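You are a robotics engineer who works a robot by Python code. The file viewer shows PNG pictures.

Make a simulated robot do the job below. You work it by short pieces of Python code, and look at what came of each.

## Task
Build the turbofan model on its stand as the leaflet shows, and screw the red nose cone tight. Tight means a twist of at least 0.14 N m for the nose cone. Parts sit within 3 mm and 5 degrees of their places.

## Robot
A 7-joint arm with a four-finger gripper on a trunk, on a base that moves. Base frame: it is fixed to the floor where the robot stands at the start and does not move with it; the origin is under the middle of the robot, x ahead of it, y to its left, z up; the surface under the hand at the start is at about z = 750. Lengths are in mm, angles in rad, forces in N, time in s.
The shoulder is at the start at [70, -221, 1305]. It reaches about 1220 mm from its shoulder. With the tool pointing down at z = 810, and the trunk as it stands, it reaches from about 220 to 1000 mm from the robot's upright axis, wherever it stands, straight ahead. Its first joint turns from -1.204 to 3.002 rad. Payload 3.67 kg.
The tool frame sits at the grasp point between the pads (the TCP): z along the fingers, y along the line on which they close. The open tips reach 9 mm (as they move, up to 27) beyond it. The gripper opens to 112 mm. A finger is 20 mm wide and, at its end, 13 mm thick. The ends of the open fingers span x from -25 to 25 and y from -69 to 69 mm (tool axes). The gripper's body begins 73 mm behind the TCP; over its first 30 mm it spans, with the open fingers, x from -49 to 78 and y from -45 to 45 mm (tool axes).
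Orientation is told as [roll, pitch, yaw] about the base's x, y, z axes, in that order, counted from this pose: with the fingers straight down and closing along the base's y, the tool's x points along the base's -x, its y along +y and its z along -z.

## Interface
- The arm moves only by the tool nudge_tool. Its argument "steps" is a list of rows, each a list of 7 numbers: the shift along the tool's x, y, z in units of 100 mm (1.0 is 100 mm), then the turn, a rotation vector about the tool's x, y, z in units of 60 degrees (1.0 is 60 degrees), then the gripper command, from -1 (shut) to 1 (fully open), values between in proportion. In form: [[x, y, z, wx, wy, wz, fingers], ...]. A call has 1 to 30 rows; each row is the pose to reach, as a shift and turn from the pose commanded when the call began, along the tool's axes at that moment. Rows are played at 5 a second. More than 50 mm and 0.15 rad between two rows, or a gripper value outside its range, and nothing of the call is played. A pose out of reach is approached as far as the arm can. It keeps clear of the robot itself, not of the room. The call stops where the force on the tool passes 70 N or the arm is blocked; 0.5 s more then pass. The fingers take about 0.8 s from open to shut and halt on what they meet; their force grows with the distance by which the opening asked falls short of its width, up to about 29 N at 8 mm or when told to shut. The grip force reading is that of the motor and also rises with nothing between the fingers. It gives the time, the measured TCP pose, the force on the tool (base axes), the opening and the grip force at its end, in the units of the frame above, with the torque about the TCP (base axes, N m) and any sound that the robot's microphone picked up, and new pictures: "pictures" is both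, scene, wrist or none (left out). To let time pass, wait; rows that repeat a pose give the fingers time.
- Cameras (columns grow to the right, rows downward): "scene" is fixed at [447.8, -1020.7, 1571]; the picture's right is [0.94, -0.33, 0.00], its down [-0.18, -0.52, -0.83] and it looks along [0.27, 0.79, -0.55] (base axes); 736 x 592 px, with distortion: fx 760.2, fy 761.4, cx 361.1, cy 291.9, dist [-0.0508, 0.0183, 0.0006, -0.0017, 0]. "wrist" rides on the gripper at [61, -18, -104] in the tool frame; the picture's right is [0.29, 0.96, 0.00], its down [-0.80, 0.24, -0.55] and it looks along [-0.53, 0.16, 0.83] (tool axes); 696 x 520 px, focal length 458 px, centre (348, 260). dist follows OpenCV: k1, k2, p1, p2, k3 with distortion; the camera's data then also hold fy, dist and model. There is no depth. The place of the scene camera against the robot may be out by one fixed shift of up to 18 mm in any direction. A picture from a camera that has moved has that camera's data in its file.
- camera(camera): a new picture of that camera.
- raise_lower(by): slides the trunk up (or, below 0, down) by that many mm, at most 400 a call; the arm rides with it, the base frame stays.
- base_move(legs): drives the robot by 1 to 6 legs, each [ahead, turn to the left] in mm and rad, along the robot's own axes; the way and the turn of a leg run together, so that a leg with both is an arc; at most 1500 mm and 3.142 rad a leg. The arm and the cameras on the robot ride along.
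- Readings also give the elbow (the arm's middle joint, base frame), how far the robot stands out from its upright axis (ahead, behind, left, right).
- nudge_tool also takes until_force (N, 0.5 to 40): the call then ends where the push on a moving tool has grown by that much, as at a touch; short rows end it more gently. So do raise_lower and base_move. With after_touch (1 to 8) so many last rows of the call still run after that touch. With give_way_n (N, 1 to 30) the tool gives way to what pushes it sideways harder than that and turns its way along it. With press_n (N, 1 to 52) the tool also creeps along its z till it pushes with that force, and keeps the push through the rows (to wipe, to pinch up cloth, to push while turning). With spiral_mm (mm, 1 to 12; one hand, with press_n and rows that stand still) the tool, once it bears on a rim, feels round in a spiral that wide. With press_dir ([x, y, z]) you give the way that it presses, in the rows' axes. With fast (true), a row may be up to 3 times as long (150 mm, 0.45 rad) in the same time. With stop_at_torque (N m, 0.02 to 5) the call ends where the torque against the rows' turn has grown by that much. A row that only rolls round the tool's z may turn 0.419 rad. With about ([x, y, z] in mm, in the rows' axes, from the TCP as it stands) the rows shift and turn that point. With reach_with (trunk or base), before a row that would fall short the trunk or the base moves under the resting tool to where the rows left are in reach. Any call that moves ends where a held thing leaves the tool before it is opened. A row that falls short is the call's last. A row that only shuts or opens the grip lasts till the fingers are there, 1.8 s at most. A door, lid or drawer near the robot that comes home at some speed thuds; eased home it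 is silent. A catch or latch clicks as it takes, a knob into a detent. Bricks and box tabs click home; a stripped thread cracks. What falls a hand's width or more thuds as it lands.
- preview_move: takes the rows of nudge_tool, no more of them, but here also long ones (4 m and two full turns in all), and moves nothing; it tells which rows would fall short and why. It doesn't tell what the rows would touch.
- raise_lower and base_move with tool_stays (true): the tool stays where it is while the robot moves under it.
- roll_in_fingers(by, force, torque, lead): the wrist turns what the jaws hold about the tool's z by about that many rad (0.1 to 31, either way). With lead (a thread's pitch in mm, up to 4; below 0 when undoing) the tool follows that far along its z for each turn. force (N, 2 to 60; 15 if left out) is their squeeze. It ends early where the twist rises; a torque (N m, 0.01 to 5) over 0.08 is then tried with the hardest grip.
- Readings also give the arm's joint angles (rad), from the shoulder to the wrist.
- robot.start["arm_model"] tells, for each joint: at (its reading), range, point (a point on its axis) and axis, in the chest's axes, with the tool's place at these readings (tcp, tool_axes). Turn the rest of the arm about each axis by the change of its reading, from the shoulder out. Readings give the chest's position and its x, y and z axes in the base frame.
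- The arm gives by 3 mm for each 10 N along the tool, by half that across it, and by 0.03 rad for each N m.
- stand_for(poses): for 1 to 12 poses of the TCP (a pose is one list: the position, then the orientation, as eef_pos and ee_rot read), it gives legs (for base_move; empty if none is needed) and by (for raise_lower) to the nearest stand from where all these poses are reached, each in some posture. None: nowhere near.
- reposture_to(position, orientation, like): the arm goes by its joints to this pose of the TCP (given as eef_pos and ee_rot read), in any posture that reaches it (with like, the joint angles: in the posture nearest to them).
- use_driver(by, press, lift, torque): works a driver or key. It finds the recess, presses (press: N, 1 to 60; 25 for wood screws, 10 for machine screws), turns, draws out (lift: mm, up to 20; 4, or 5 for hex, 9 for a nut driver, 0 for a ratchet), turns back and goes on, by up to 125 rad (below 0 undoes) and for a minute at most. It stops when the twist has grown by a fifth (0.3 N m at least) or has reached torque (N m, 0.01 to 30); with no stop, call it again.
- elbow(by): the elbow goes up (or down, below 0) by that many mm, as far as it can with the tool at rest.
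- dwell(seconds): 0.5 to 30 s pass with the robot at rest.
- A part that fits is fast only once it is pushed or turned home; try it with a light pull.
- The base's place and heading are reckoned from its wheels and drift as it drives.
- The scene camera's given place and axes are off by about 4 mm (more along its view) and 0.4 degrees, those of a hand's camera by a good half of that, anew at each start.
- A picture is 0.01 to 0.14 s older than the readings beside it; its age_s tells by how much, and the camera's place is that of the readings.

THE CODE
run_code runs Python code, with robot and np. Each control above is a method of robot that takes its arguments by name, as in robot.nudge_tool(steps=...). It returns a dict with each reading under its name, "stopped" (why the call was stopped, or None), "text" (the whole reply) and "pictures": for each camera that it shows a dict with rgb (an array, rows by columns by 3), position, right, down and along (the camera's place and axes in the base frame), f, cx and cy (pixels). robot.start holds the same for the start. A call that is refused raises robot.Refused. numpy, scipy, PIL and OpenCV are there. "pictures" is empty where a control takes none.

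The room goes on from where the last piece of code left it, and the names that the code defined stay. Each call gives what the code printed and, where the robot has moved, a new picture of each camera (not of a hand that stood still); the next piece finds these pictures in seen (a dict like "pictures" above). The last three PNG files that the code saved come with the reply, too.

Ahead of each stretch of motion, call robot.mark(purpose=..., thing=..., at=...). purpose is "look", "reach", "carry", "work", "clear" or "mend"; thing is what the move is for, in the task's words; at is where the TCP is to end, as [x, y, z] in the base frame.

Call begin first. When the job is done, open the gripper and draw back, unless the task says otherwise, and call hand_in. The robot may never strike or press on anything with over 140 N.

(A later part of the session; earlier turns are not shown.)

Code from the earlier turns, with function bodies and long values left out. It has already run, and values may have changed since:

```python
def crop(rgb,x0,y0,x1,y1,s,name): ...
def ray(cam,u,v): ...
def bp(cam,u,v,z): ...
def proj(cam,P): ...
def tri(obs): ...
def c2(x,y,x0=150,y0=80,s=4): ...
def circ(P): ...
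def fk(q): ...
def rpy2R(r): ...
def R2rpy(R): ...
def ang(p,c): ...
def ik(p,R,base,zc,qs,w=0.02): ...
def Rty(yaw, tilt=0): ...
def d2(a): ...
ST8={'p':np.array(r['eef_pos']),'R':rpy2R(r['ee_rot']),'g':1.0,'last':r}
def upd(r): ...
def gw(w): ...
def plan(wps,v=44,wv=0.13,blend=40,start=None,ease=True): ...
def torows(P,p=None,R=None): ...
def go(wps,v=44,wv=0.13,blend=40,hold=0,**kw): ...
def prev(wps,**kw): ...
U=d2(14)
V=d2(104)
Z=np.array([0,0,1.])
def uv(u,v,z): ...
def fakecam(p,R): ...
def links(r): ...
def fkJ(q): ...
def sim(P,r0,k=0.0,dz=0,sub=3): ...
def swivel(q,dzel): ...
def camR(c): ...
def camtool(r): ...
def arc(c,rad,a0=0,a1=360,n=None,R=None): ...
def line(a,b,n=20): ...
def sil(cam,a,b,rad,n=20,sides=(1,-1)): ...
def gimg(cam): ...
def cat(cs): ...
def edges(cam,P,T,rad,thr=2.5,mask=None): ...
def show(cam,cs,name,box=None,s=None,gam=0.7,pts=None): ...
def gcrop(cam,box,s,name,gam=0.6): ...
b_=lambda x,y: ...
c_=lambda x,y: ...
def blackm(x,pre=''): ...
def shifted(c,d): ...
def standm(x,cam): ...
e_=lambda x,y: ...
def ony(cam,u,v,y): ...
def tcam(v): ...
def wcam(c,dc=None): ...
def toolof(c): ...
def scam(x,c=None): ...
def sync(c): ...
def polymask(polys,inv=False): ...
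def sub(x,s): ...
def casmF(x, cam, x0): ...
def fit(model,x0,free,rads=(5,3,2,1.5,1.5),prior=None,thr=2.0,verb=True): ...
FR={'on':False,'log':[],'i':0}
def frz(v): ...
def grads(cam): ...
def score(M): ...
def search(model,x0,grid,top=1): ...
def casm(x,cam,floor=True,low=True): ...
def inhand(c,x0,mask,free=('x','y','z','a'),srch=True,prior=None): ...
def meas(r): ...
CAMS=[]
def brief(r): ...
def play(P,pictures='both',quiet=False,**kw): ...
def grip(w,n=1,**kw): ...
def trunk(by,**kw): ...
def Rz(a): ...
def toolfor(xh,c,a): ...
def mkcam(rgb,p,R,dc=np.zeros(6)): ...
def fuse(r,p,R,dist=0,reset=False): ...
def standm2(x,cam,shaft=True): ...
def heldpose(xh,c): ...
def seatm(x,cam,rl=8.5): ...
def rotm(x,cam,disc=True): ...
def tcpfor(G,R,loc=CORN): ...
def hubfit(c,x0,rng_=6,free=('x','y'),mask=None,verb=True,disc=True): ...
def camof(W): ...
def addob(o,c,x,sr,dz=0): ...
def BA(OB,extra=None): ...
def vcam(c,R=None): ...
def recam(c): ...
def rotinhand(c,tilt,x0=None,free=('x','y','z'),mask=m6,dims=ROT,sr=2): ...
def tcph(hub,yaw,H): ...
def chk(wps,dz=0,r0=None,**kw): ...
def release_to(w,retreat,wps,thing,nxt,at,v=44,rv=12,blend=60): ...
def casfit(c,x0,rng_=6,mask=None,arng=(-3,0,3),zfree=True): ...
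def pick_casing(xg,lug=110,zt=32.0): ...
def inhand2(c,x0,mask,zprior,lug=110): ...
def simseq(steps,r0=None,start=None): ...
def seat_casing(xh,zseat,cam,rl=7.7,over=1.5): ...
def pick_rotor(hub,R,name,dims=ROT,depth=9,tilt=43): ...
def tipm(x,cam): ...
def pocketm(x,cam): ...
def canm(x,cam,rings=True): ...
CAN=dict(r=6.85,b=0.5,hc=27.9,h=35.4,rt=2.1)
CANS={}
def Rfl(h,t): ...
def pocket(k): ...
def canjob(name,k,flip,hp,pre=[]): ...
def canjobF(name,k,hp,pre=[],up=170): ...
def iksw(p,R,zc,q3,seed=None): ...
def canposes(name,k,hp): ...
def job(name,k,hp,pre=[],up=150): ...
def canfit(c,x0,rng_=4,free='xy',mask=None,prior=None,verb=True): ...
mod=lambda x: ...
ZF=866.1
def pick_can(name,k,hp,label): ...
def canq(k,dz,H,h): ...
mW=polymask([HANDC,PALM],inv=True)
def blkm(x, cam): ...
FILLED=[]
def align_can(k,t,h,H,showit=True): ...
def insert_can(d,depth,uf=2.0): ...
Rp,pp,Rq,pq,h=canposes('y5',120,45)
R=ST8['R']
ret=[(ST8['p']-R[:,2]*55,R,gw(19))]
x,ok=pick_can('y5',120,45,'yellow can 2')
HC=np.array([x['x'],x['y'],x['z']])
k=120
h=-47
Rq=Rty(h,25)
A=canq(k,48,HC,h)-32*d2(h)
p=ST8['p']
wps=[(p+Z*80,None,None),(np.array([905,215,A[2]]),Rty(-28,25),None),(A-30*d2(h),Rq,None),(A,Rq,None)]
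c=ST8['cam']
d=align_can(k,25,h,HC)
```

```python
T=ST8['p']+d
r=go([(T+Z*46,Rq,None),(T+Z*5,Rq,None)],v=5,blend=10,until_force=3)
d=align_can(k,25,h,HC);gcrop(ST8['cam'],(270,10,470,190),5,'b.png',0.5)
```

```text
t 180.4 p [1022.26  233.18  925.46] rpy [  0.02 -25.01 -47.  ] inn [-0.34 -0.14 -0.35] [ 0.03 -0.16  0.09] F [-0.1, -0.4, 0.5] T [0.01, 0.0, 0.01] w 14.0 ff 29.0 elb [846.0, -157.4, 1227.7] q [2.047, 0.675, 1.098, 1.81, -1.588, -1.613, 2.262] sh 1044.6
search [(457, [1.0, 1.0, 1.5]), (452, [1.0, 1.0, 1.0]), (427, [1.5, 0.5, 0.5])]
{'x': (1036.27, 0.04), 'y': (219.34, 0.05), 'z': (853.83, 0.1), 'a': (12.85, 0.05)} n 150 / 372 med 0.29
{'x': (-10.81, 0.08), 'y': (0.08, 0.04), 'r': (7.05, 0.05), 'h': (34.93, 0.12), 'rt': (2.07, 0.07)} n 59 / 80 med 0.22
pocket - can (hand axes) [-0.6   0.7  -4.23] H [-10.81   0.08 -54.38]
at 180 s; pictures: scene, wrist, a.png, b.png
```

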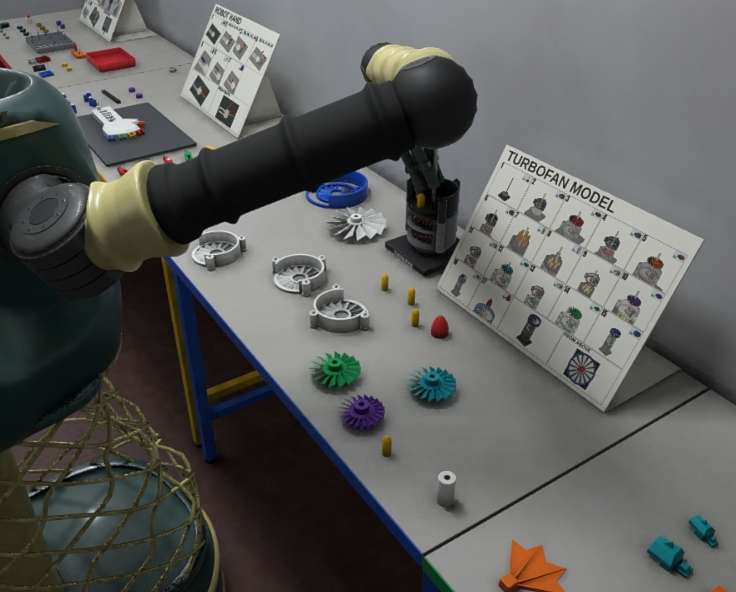

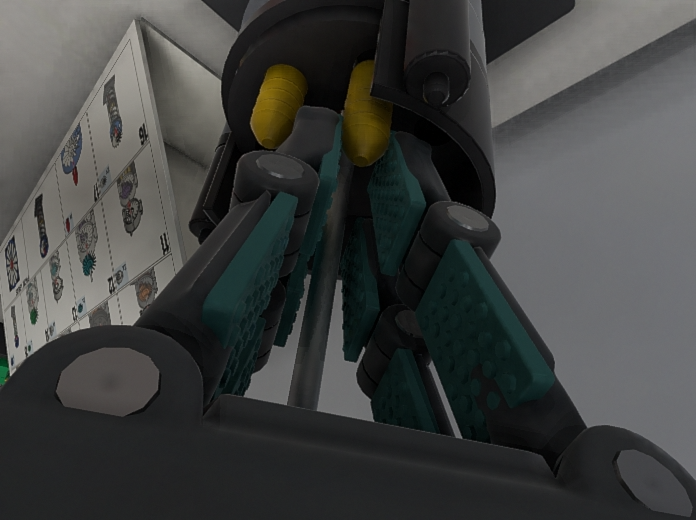

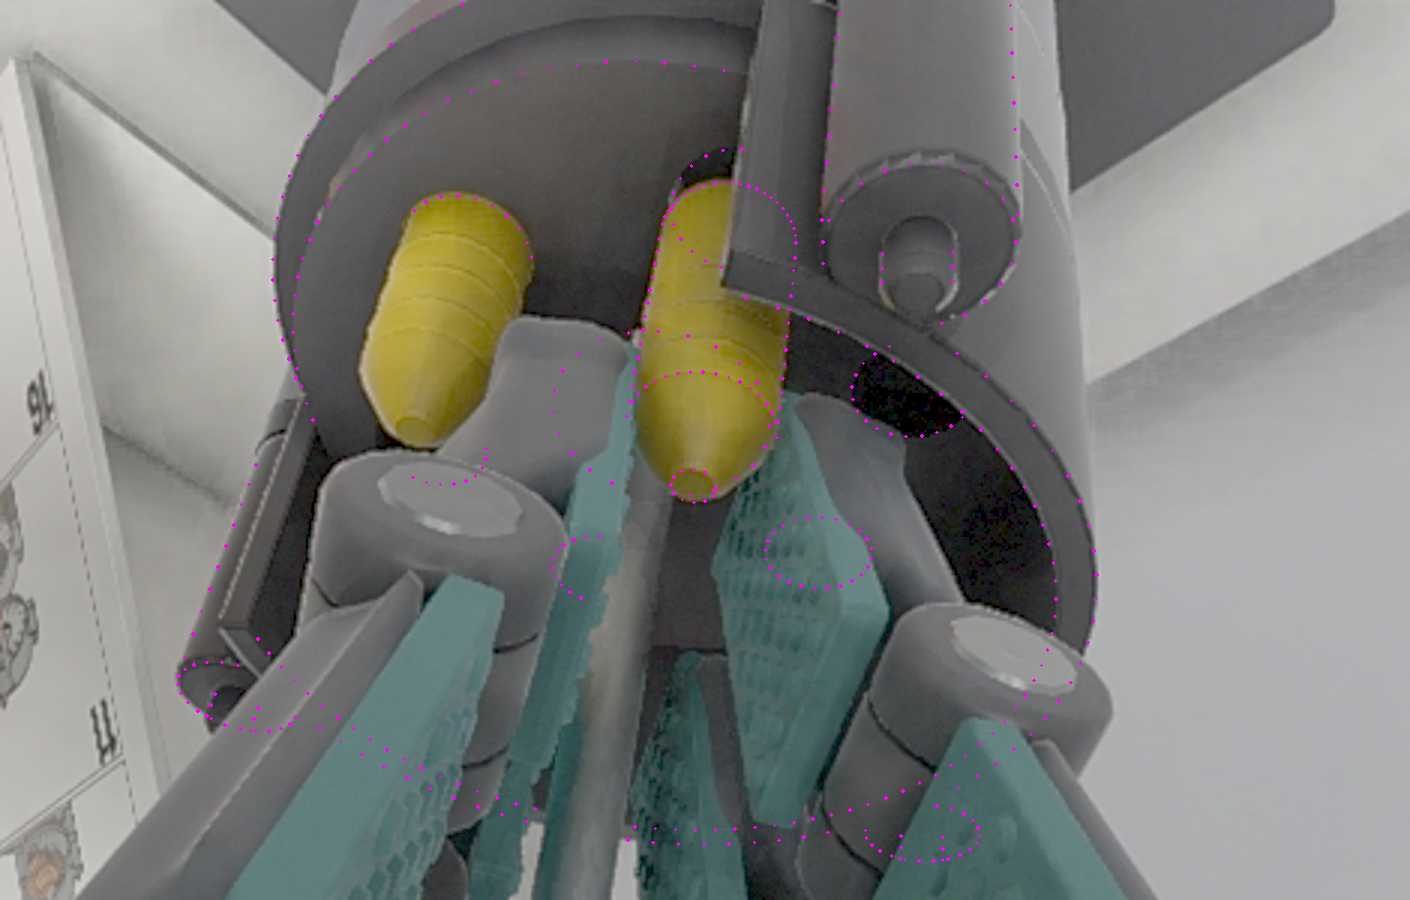

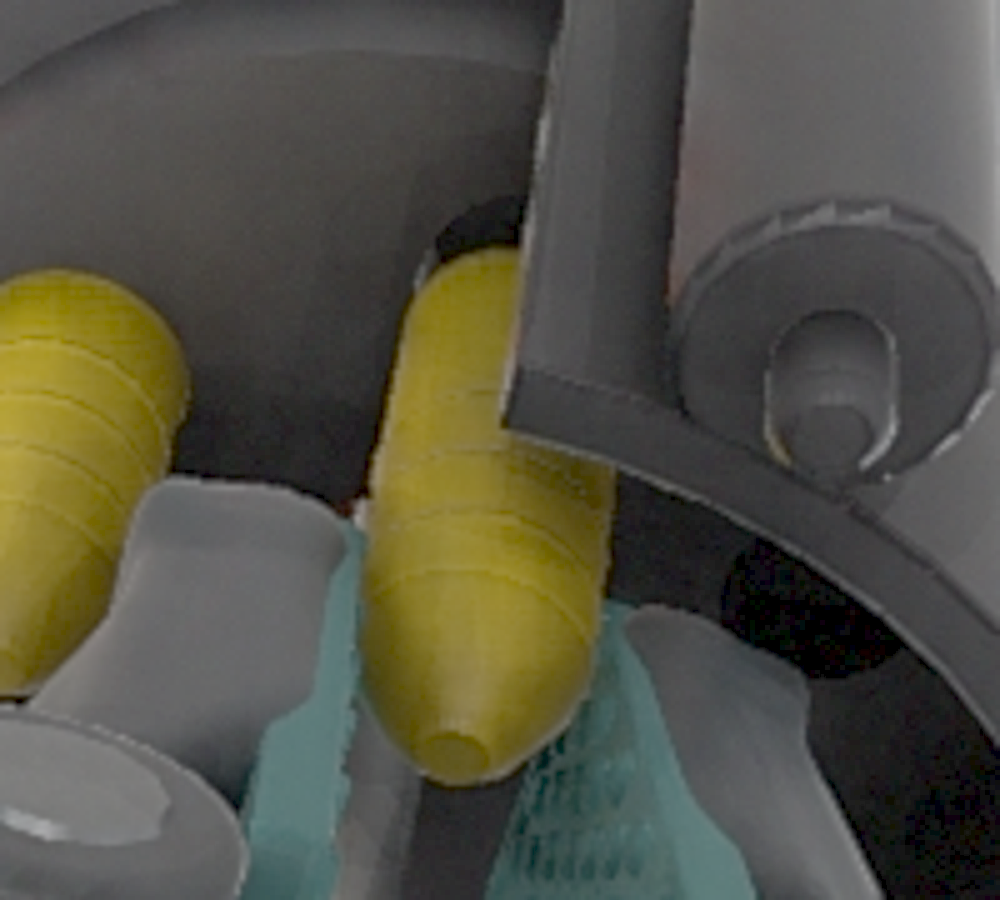

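```python
d=Rz(h)@np.array([-0.2,0.7,-4.3])
def insert_can(d,depth,uf=4.0):
    p0_=ST8['p']+d;R=ST8['R']
    P=plan([(p0_+Z*min(2.5,-d[2]),R,None)],v=1.2,ease=False);P+=plan([(p0_-Z*depth,R,None)],v=1.6,ease=False,start=P[-1])
    r=play(P,until_force=uf);print('depth',p0_[2]-ST8['p'][2]);gcrop(ST8['cam'],(270,20,470,200),5,'b.png',0.5);return r
r=insert_can(d,5.3)
```

```text
t 181.9 p [1022.94  233.24  922.11] rpy [  0.12 -25.11 -46.98] inn [ 0.3  -0.57  6.27] [-0.01 -0.13  0.06] F [-0.4, -0.5, 0.4] T [-0.02, -0.02, -0.01] w 14.0 ff 28.7 elb [848.3, -154.1, 1226.2] q [2.046, 0.674, 1.094, 1.808, -1.59, -1.607, 2.262] sh 1044.6
   > stopped in row 5: the force on the tool changed by as much as was asked; the commanded pose now lies on the row's line, as far along as the tool got
depth -0.9540354692236406
at 182 s; pictures: scene, wrist, b.png
```

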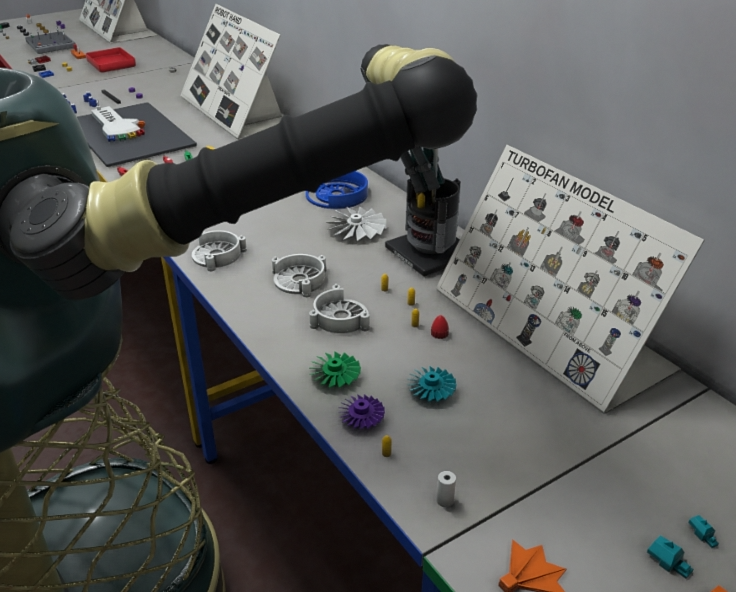

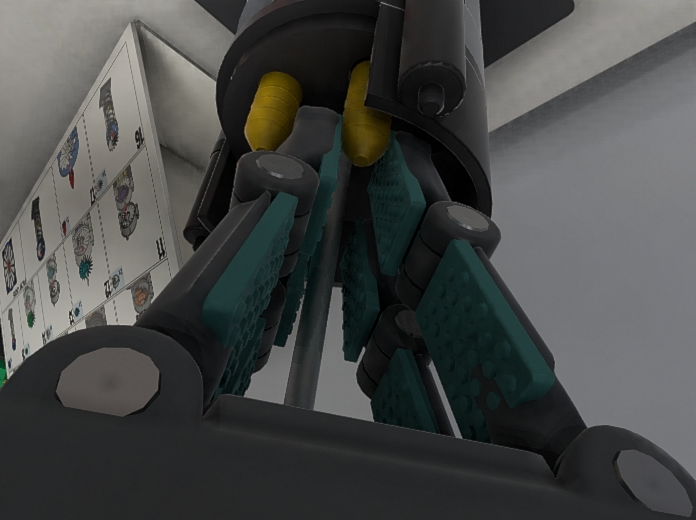

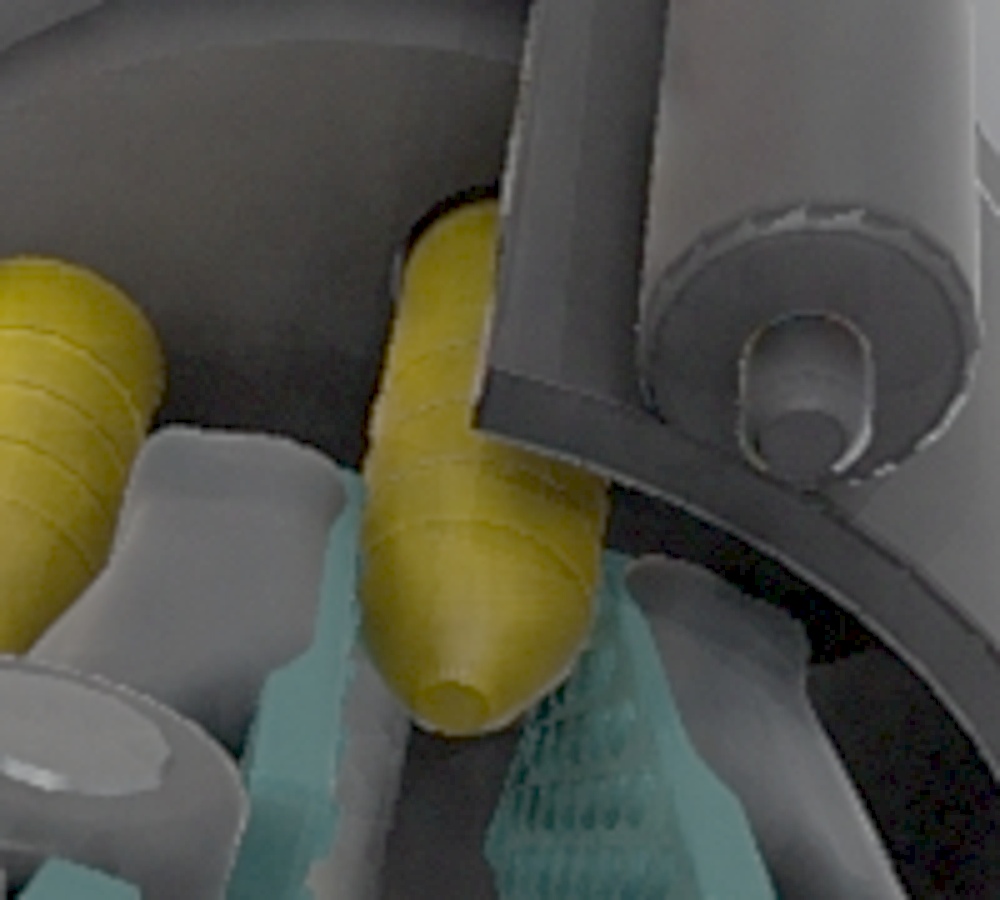

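```python
def blkfit(c,verb=True):
    FR['on']=False;x0=dict(x=1035,y=218.5,z=ZF-13,a=13)
    base=blkm(x0,c)[0]
    def modq(x):
        d=np.array([x['x']-x0['x'],x['y']-x0['y'],x['z']-x0['z']]);Rq_=Rz(x['a']-13);cc=np.array([x0['x'],x0['y'],0])
        return [(c,[((base[0]-cc)@Rq_.T+cc+d,base[1]@Rq_.T)],mW)]
    x=search(modq,x0,{'x':np.arange(-2,2.1,.5),'y':np.arange(-2,2.1,.5),'z':np.arange(-1.5,1.6,.5)})
    return fit(modq,x,list('xyza'),rads=(2,1.5,1.2),thr=1.0,verb=verb),modq
def avgcam(n=6):
    ims=[robot.camera(camera='wrist')['pictures']['wrist']['rgb'].astype(float) for i in range(n)]
    return mkcam(np.clip(np.mean(ims,0),0,255).round().astype(np.uint8),ST8['p'],ST8['Rm'])
c=avgcam();x,mq=blkfit(c)
Hn=np.array([-11.32,0.02,-54.38]);cb=c['p']+c['R']@Rty(0,25).T@Hn
pk=np.array([x['x'],x['y'],x['z']+13])+31*d2(x['a']+k);print(Rz(-h)@(pk-cb))
show(c,[arc(pk,7.23,n=60),arc(cb,7.0,n=30)],'a.png',box=(335,45,400,110),s=15,gam=0.45)
gcrop(c,(335,45,400,110),15,'b.png',0.45)
gcrop(CAMS[-6] if False else c,(230,45,330,145),10,'c.png',0.45)
```

```text
search [(443, [1.5, 0.0, 1.5]), (434, [2.0, -0.5, 0.5]), (423, [1.5, 0.0, 1.0])]
{'x': (1036.69, 0.04), 'y': (218.14, 0.05), 'z': (853.79, 0.1), 'a': (12.69, 0.05)} n 144 / 369 med 0.27
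[ 0.63 -0.18 -0.92]
at 182 s; pictures: a.png, b.png, c.png
```

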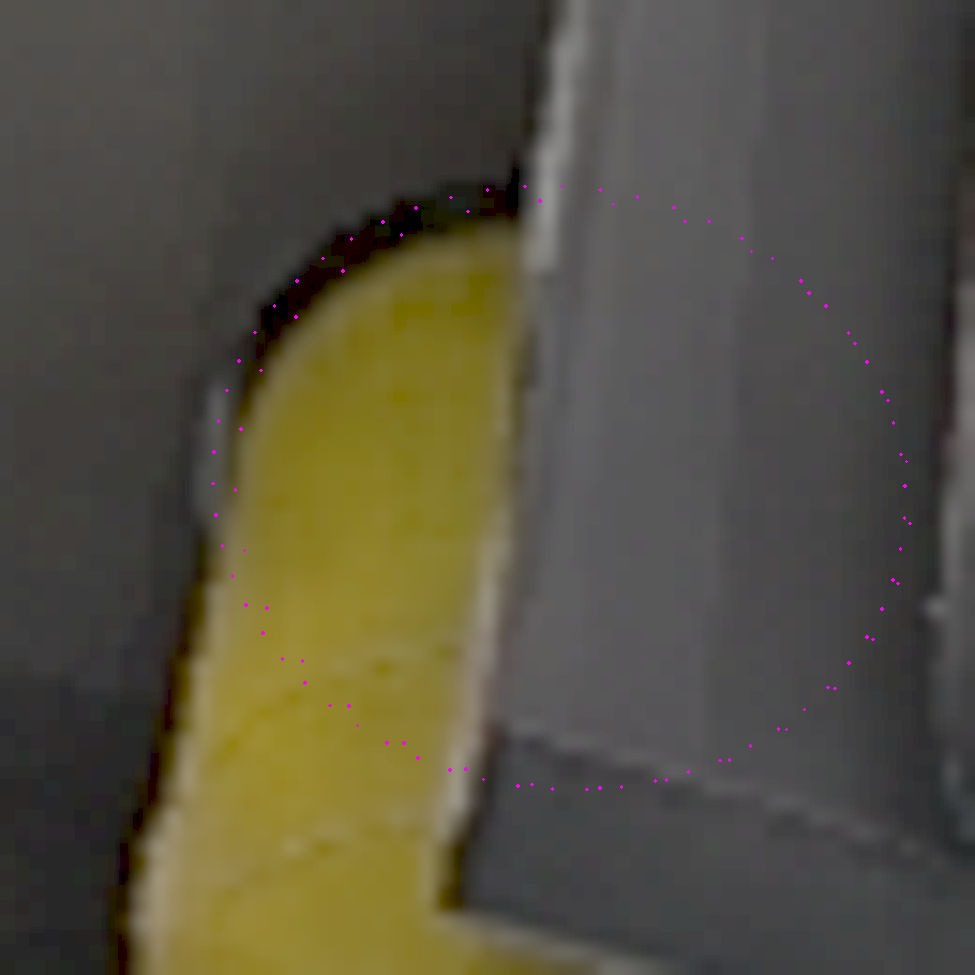

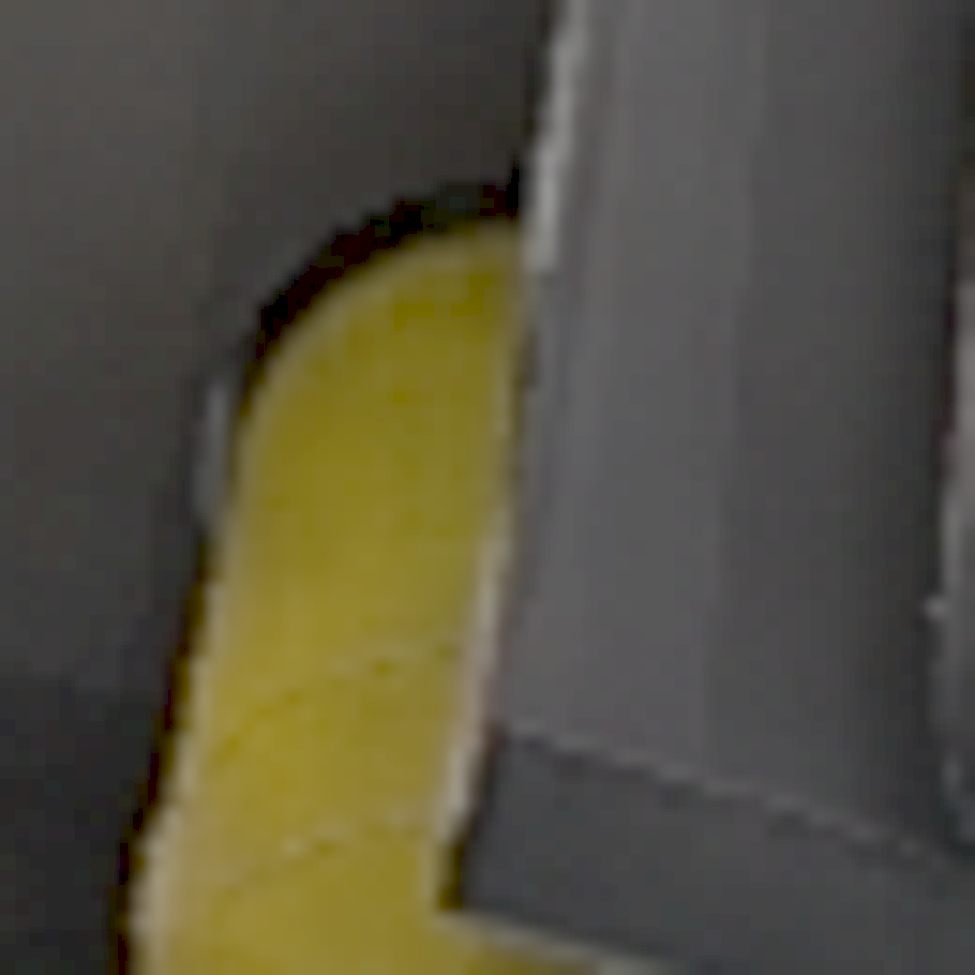

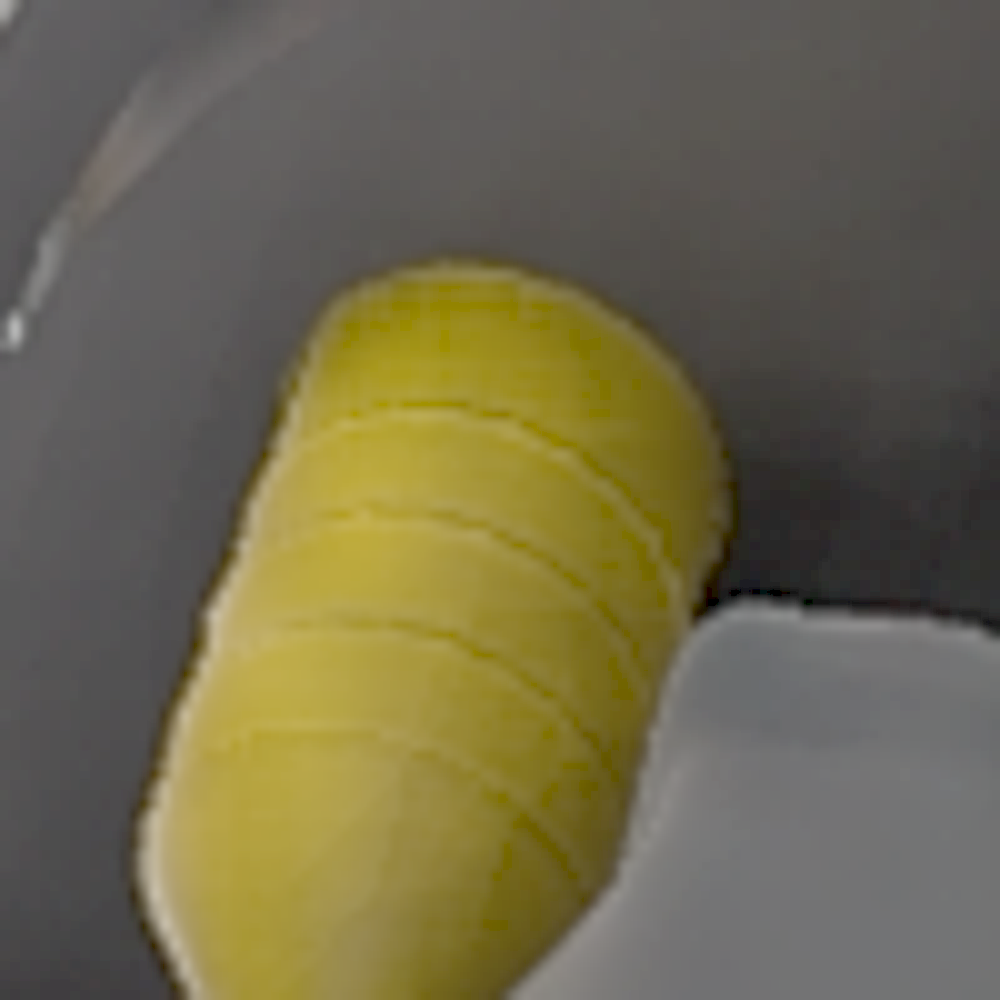

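```python
dd=Rz(h)@np.array([-0.35,-0.2,0]);p0_=ST8['p']+dd;R=ST8['R']
P=plan([(p0_,R,None)],v=1.5,ease=False)*2;P+=plan([(p0_-Z*5.3,R,None)],v=1.4,ease=False,start=P[-1])
r=play(P,until_force=5);print('depth',p0_[2]-ST8['p'][2]);gcrop(ST8['cam'],(270,20,470,200),5,'b.png',0.5)
```

```text
t 183.5 p [1022.27  233.33  917.13] rpy [  0.14 -25.06 -46.98] inn [-0.55 -0.06  0.62] [0.09 0.04 0.02] F [-0.4, 0.3, -0.1] T [0.01, -0.01, 0.0] w 14.0 ff 28.8 elb [847.8, -156.3, 1223.9] q [2.04, 0.672, 1.087, 1.81, -1.593, -1.6, 2.267] sh 1044.6
depth 4.979776517999312
at 184 s; pictures: scene, wrist, b.png
```

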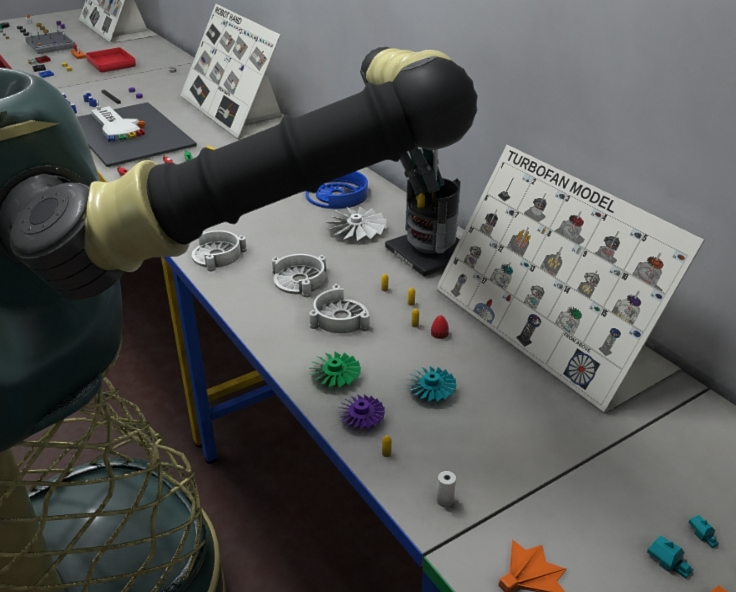

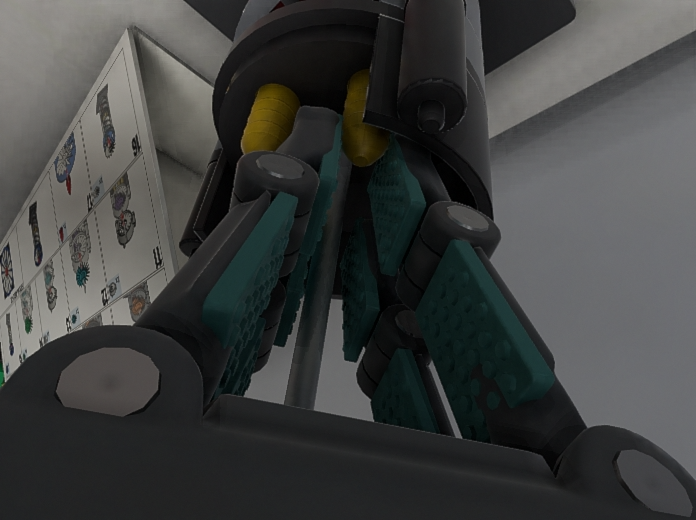

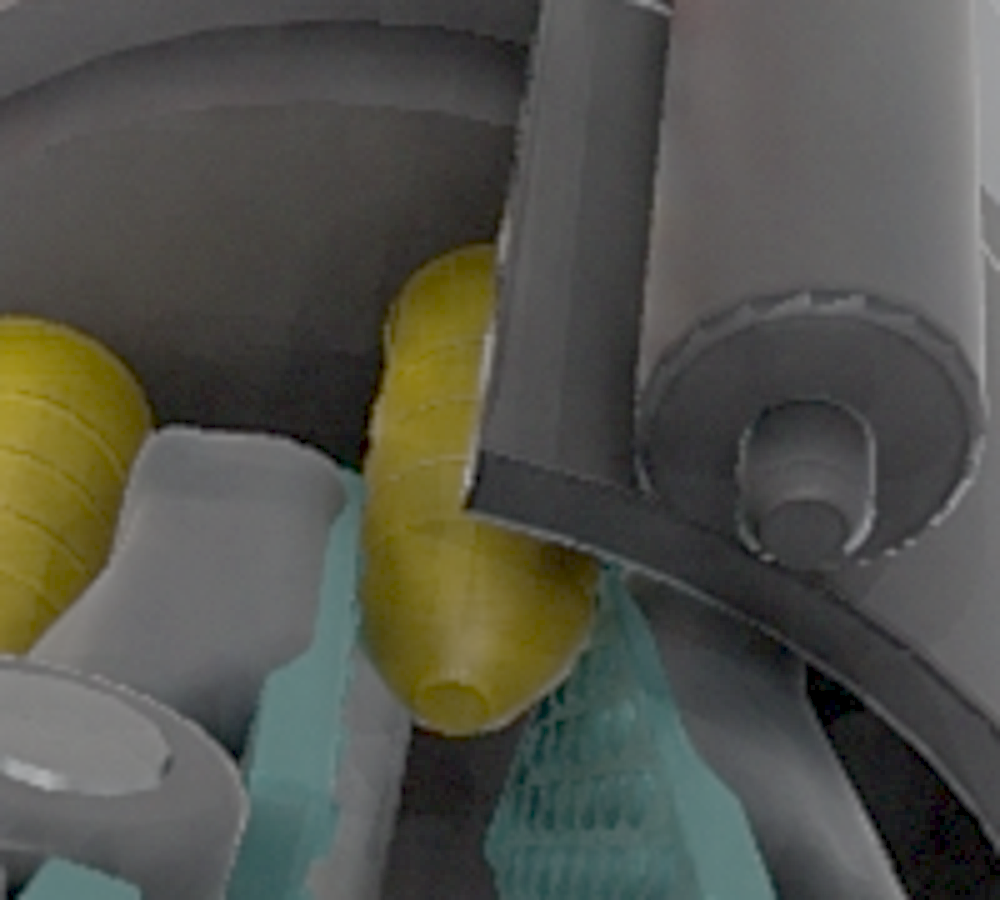

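```python
c=avgcam(3);x,mq=blkfit(c)
cb=c['p']+c['R']@Rty(0,25).T@Hn
pk=np.array([x['x'],x['y'],x['z']+13])+31*d2(x['a']+k);print('seated: pocket-can',Rz(-h)@(pk-cb))
R=ST8['R'];p=ST8['p']
ret=[(p+Z*28,R,gw(17.6)),(p+Z*50-28*d2(h),R,gw(19))]
for hp in (60,70,80):
    print(hp)
    Rp,pp,Rq,pq,h2=canposes('y6',-120,hp)
    wps=[(uv(930,0,985),Rty(-10,25),gw(22)),(uv(860,-300,900),Rty(45,25),gw(26)),(pp+Z*70,Rp,gw(30)),(pp+Z*28,Rp,gw(30))]
    simseq([('go',ret+wps),('go',[(pp,Rp,None)]),('go',[(pp+Z*80,Rp,None),(uv(860,-300,940),Rq,None),(pq+Z*48-60*d2(h2),Rq,None),(pq+Z*48-32*d2(h2),Rq,None)]),('go',[(pq+Z*46,Rq,None),(pq-Z*5,Rq,None)])])
print(pp@U,pp@V,pq@U,pq@V,h2)
```

```text
search [(406, [1.0, 0.0, 1.5]), (404, [1.5, 0.0, 1.5]), (394, [1.5, -0.5, 0.5])]
{'x': (1036.38, 0.05), 'y': (218.15, 0.07), 'z': (854.04, 0.12), 'a': (12.67, 0.06)} n 132 / 364 med 0.25
seated: pocket-can [1.03 0.01 4.3 ]
60
22 rows; elbow max (748, -392, 1254) min (155, -562, 852) end (155, -562, 852) q [ 2.17  2.32  1.3   2.33 -1.5  -1.61 -0.56] margins [0.73 0.24 1.2  0.17 1.13 0.35 0.73] err 0.0
1 rows; elbow max (145, -555, 848) min (145, -555, 848) end (145, -555, 848) q [ 2.16  2.34  1.24  2.33 -1.54 -1.56 -0.59] margins [0.81 0.22 1.32 0.18 1.32 0.45 2.41] err 0.0
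16 rows; elbow max (665, -525, 1160) min (152, -561, 855) end (665, -525, 1160) q [ 2.07  1.1   1.2   1.9  -1.29 -1.14 -0.12] margins [0.79 0.24 1.18 0.18 1.36 0.37 2.44] err 0.0
2 rows; elbow max (688, -504, 1165) min (692, -505, 1152) end (692, -505, 1152) q [ 2.    1.04  1.17  1.89 -1.34 -1.05 -0.09] margins [0.93 1.44 1.37 0.63 1.52 0.91 2.91] err 0.0
70
22 rows; elbow max (748, -392, 1254) min (164, -567, 855) end (164, -567, 855) q [ 2.17  2.3   1.29  2.3  -1.44 -1.64 -0.73] margins [0.73 0.27 1.21 0.17 1.13 0.32 0.73] err 0.0
1 rows; elbow max (155, -562, 852) min (155, -562, 852) end (155, -562, 852) q [ 2.16  2.32  1.24  2.3  -1.48 -1.6  -0.76] margins [0.81 0.24 1.33 0.21 1.38 0.41 2.25] err 0.0
16 rows; elbow max (665, -525, 1159) min (161, -567, 858) end (665, -525, 1159) q [ 2.06  1.1   1.2   1.9  -1.29 -1.14 -0.12] margins [0.79 0.26 1.19 0.21 1.42 0.34 2.27] err 0.0
2 rows; elbow max (688, -504, 1164) min (692, -505, 1151) end (692, -505, 1151) q [ 1.99  1.04  1.17  1.89 -1.34 -1.05 -0.09] margins [0.93 1.44 1.37 0.63 1.52 0.9  2.91] err 0.0
80
22 rows; elbow max (748, -392, 1254) min (175, -574, 860) end (175, -574, 860) q [ 2.17  2.27  1.28  2.27 -1.39 -1.69 -0.88] margins [0.73 0.29 1.23 0.17 1.13 0.28 0.73] err 0.0
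1 rows; elbow max (166, -569, 857) min (166, -569, 857) end (166, -569, 857) q [ 2.16  2.29  1.23  2.27 -1.43 -1.64 -0.92] margins [0.81 0.27 1.34 0.24 1.43 0.36 2.09] err 0.0
16 rows; elbow max (665, -525, 1159) min (172, -574, 863) end (665, -525, 1159) q [ 2.06  1.1   1.21  1.9  -1.29 -1.14 -0.12] margins [0.79 0.29 1.2  0.24 1.47 0.29 2.11] err 0.0
2 rows; elbow max (688, -504, 1164) min (692, -505, 1151) end (692, -505, 1151) q [ 1.99  1.04  1.18  1.89 -1.34 -1.05 -0.09] margins [0.93 1.44 1.36 0.63 1.52 0.9  2.91] err 0.0
660.2229474940453 -444.410699241007 1046.8569309031343 -55.45352207460458 73
at 184 s; pictures: none, as the robot has not moved
```

```python
FILLED.append(120)
hp=70;Rp,pp,Rq,pq,h=canposes('y6',-120,hp)
wps=[(uv(930,0,985),Rty(-10,25),gw(22)),(uv(860,-300,900),Rty(45,25),gw(26)),(pp+Z*70,Rp,gw(30)),(pp+Z*28,Rp,gw(30))]
r=release_to(17.6,ret,wps,"yellow can 2","yellow can 3",pp,rv=10,blend=80)
c=ST8['cam'];x=canfit(c,dict(CAN,x=CANS['y6'][0],y=CANS['y6'][1],z=750),4,'xy');show(c,canm(x,c),'a.png',gam=0.9,s=6)
```

```text
t 184.1 p [1022.18  233.39  916.79] rpy [  0.11 -25.04 -46.96] inn [-0.37  0.27 -1.43] [0.01 0.11 0.02] F [0.6, 0.4, -0.1] T [-0.01, 0.0, 0.02] w 17.8 ff 0.1 elb [847.8, -156.3, 1223.9] q [2.04, 0.672, 1.087, 1.812, -1.593, -1.599, 2.269] sh 1044.6
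   > mean force: [-0.01, -0.32, 0.32]
t 190.1 p [ 748.35 -270.81  832.39] rpy [ -0.06 -24.97  69.99] inn [-2.2   1.59  0.96] [-0.17 -0.14 -0.13] F [0.4, 0.4, -0.3] T [0.01, -0.04, 0.01] w 30.2 ff 0.0 elb [298.9, -509.3, 850.5] q [2.178, 2.304, 1.292, 2.311, -1.445, -1.651, -0.716] sh 1044.7
search [(225, [np.float64(-1.5), np.float64(1.5)]), (222, [np.float64(-1.5), np.float64(1.0)]), (215, [np.float64(-1.0), np.float64(1.0)])]
{'x': (744.83, 0.03), 'y': (-280.97, 0.04)} n 67 / 80 med 0.19
at 190 s; pictures: scene, wrist, a.png
```

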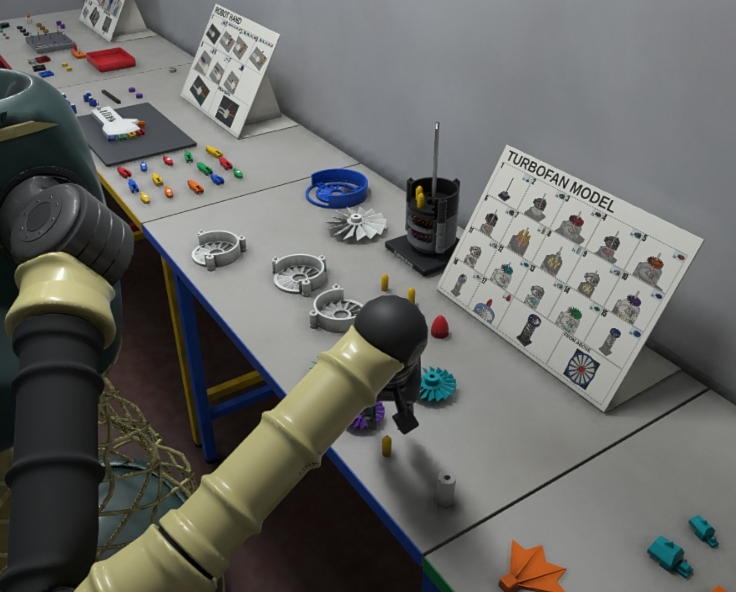

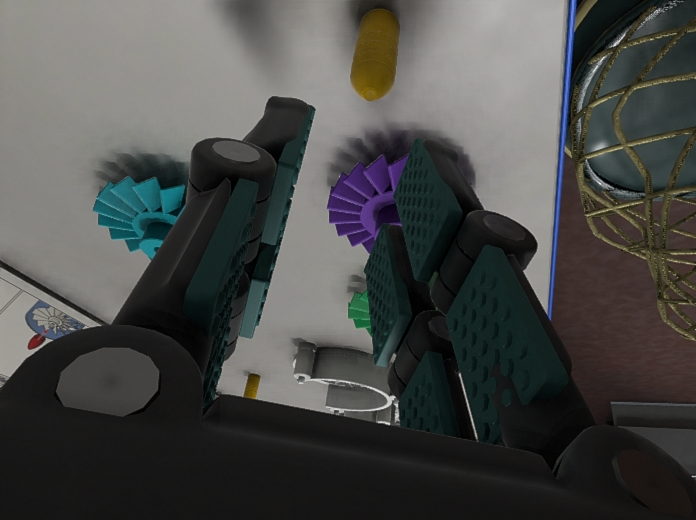

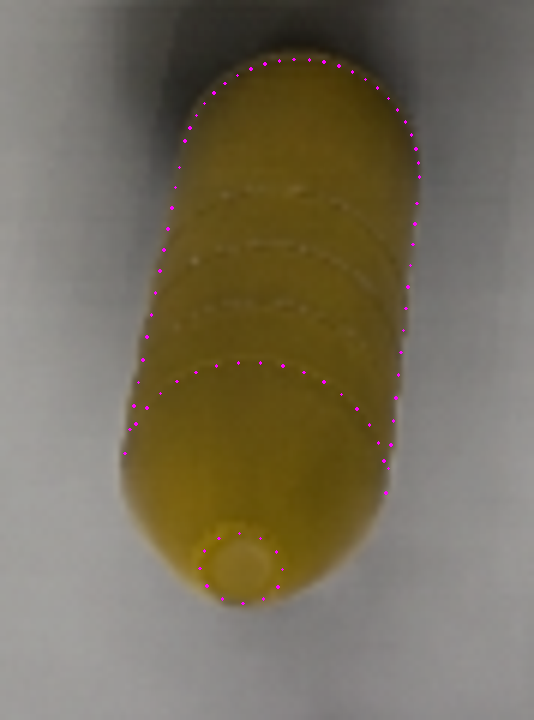

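```python
CAN['r']=7.0
CANS['y6']=np.array([x['x'],x['y'],750.])-0.4*d2(hp)
x,ok=pick_can('y6',-120,hp,'yellow can 3');print(x,ok)
```

```text
t 192.0 p [ 748.77 -271.29  803.33] rpy [ -0.03 -24.97  69.98] inn [ 0.65 -0.8  -0.76] [-0.17 -0.08 -0.17] F [0.4, -0.4, -0.5] T [-0.01, 0.02, -0.03] w 28.0 ff 0.0 elb [288.1, -505.0, 845.9] q [2.175, 2.327, 1.23, 2.304, -1.491, -1.613, -0.749] sh 1045.1
search [(187, [np.float64(1.0), np.float64(0.5)]), (184, [np.float64(1.0), np.float64(1.0)]), (179, [np.float64(0.5), np.float64(0.5)])]
{'x': (-10.13, 0.16), 'y': (0.89, 0.05), 'z': (-53.43, 0.21)} n 65 / 80 med 0.25
can error [0.95 0.89 0.25] want [-11.08  -0.   -53.68]
t 192.6 p [ 748.79 -271.36  803.34] rpy [ -0.05 -24.95  69.96] inn [ 0.06 -0.22  0.01] [-0.12 -0.06 -0.13] F [-0.5, -0.1, 0.8] T [-0.01, 0.01, 0.0] w 13.7 ff 28.5 elb [282.8, -503.6, 850.1] q [2.175, 2.327, 1.232, 2.306, -1.489, -1.613, -0.749] sh 1045.2
   > mean force: [-0.24, 0.28, 0.52]
search [(176, [-1.0, 0.5]), (165, [-1.5, 0.0]), (161, [-0.5, 0.5])]
{'x': (-9.95, 0.23), 'y': (0.5, 0.05), 'z': (-54.75, 0.28)} n 64 / 80 med 0.28
{'r': 7.0, 'b': 0.5, 'hc': 27.9, 'h': 34.9, 'rt': 2.1, 'x': -9.946825890963368, 'y': 0.4992629402469635, 'z': -54.75083794209717} True
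at 193 s; pictures: scene, wrist, a.png
```

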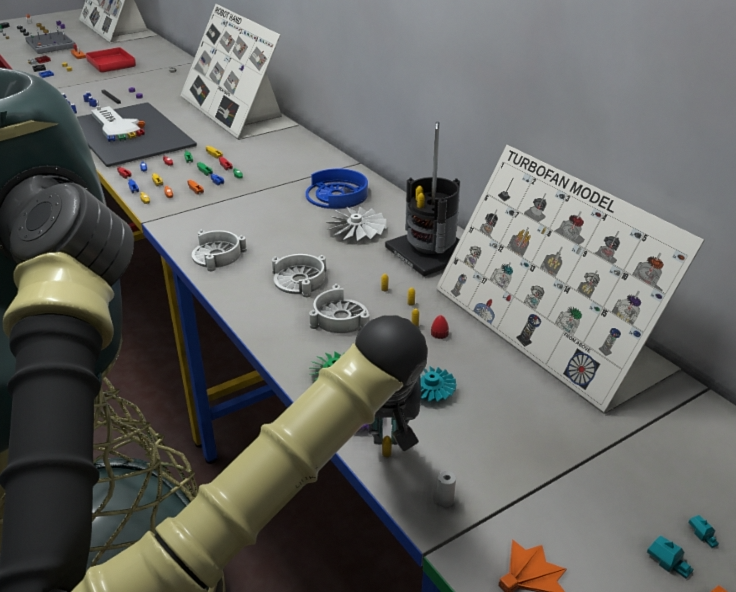

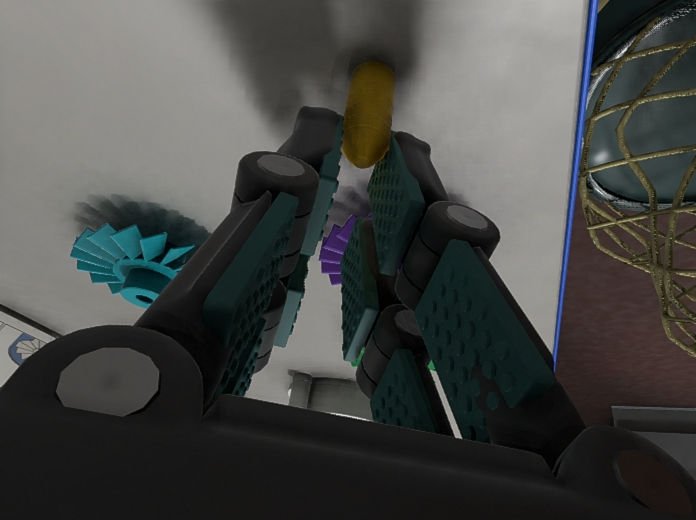

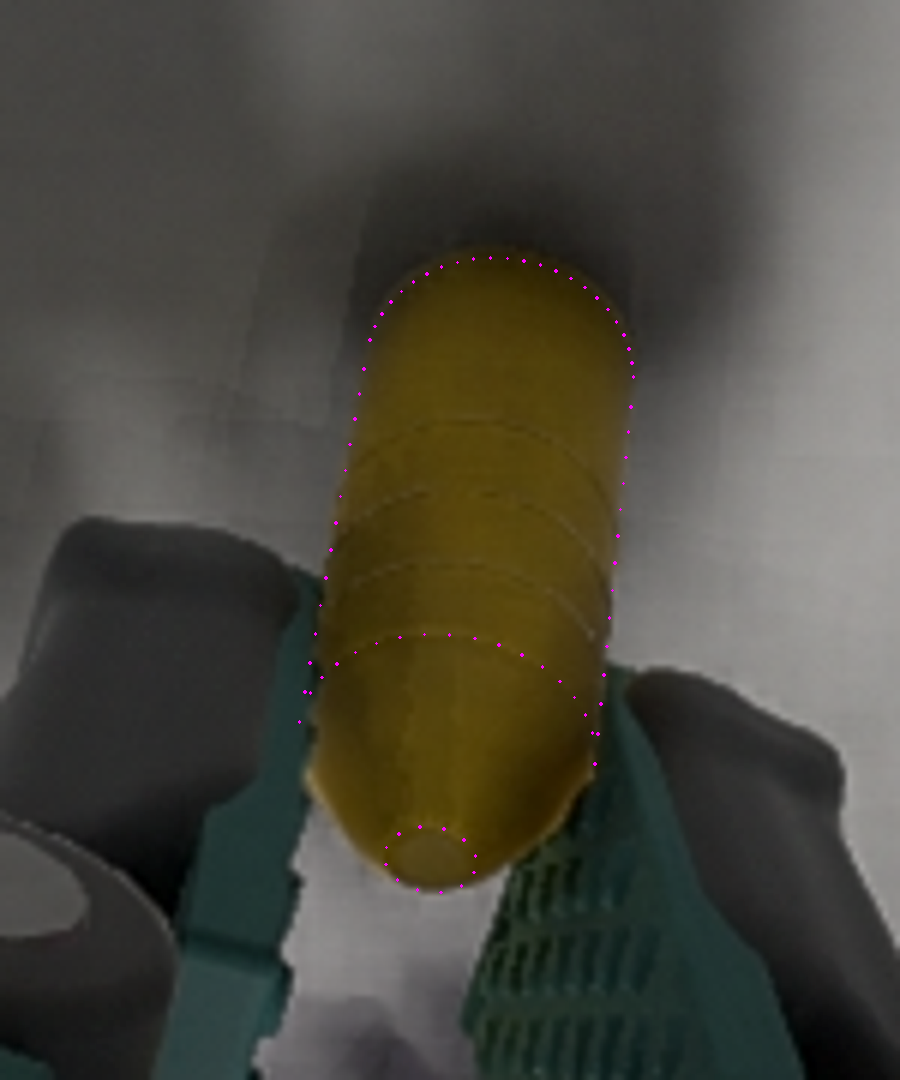

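```python
HC=np.array([-10.4,0.3,-54.1]);k=-120;Rq=Rty(h,25)
A=canq(k,48,HC,h)-32*d2(h);print(A,canq(k,0,HC,h))
p=ST8['p'];wps=[(p+Z*80,None,None),(uv(860,-300,950),Rq,None),(A-30*d2(h),Rq,None),(A,Rq,None)]
robot.mark(purpose="carry",thing="yellow can 3",at=canq(k,-5,HC,h).tolist())
r=go(wps,blend=70)
ST8['cam']=avgcam(3)
d=align_can(k,25,h,HC)
```

```text
[1019.91  168.11  968.2 ] [1029.26  198.71  920.2 ]
t 196.4 p [1020.54  168.83  967.62] rpy [ -0.04 -25.02  73.  ] inn [ 0.89  1.   -0.81] [ 0.05 -0.24 -0.1 ] F [-0.1, -0.3, 0.4] T [0.01, 0.0, 0.04] w 13.7 ff 28.8 elb [772.0, -345.8, 1168.8] q [2.105, 1.089, 1.148, 1.904, -1.276, -1.114, -0.122] sh 1045.3
search [(449, [0.5, 2.0, 1.5]), (439, [0.0, 2.0, 1.5]), (436, [0.5, 2.0, 1.0])]
{'x': (1035.49, 0.03), 'y': (221.33, 0.1), 'z': (853.71, 0.15), 'a': (13.17, 0.04)} n 162 / 354 med 0.22
{'x': (-10.23, 0.06), 'y': (0.41, 0.03), 'r': (7.18, 0.04), 'h': (34.57, 0.11), 'rt': (1.97, 0.07)} n 68 / 80 med 0.23
pocket - can (hand axes) [ 33.69   0.73 -46.8 ] H [-10.23   0.41 -54.1 ]
at 196 s; pictures: scene, wrist, a.png
```

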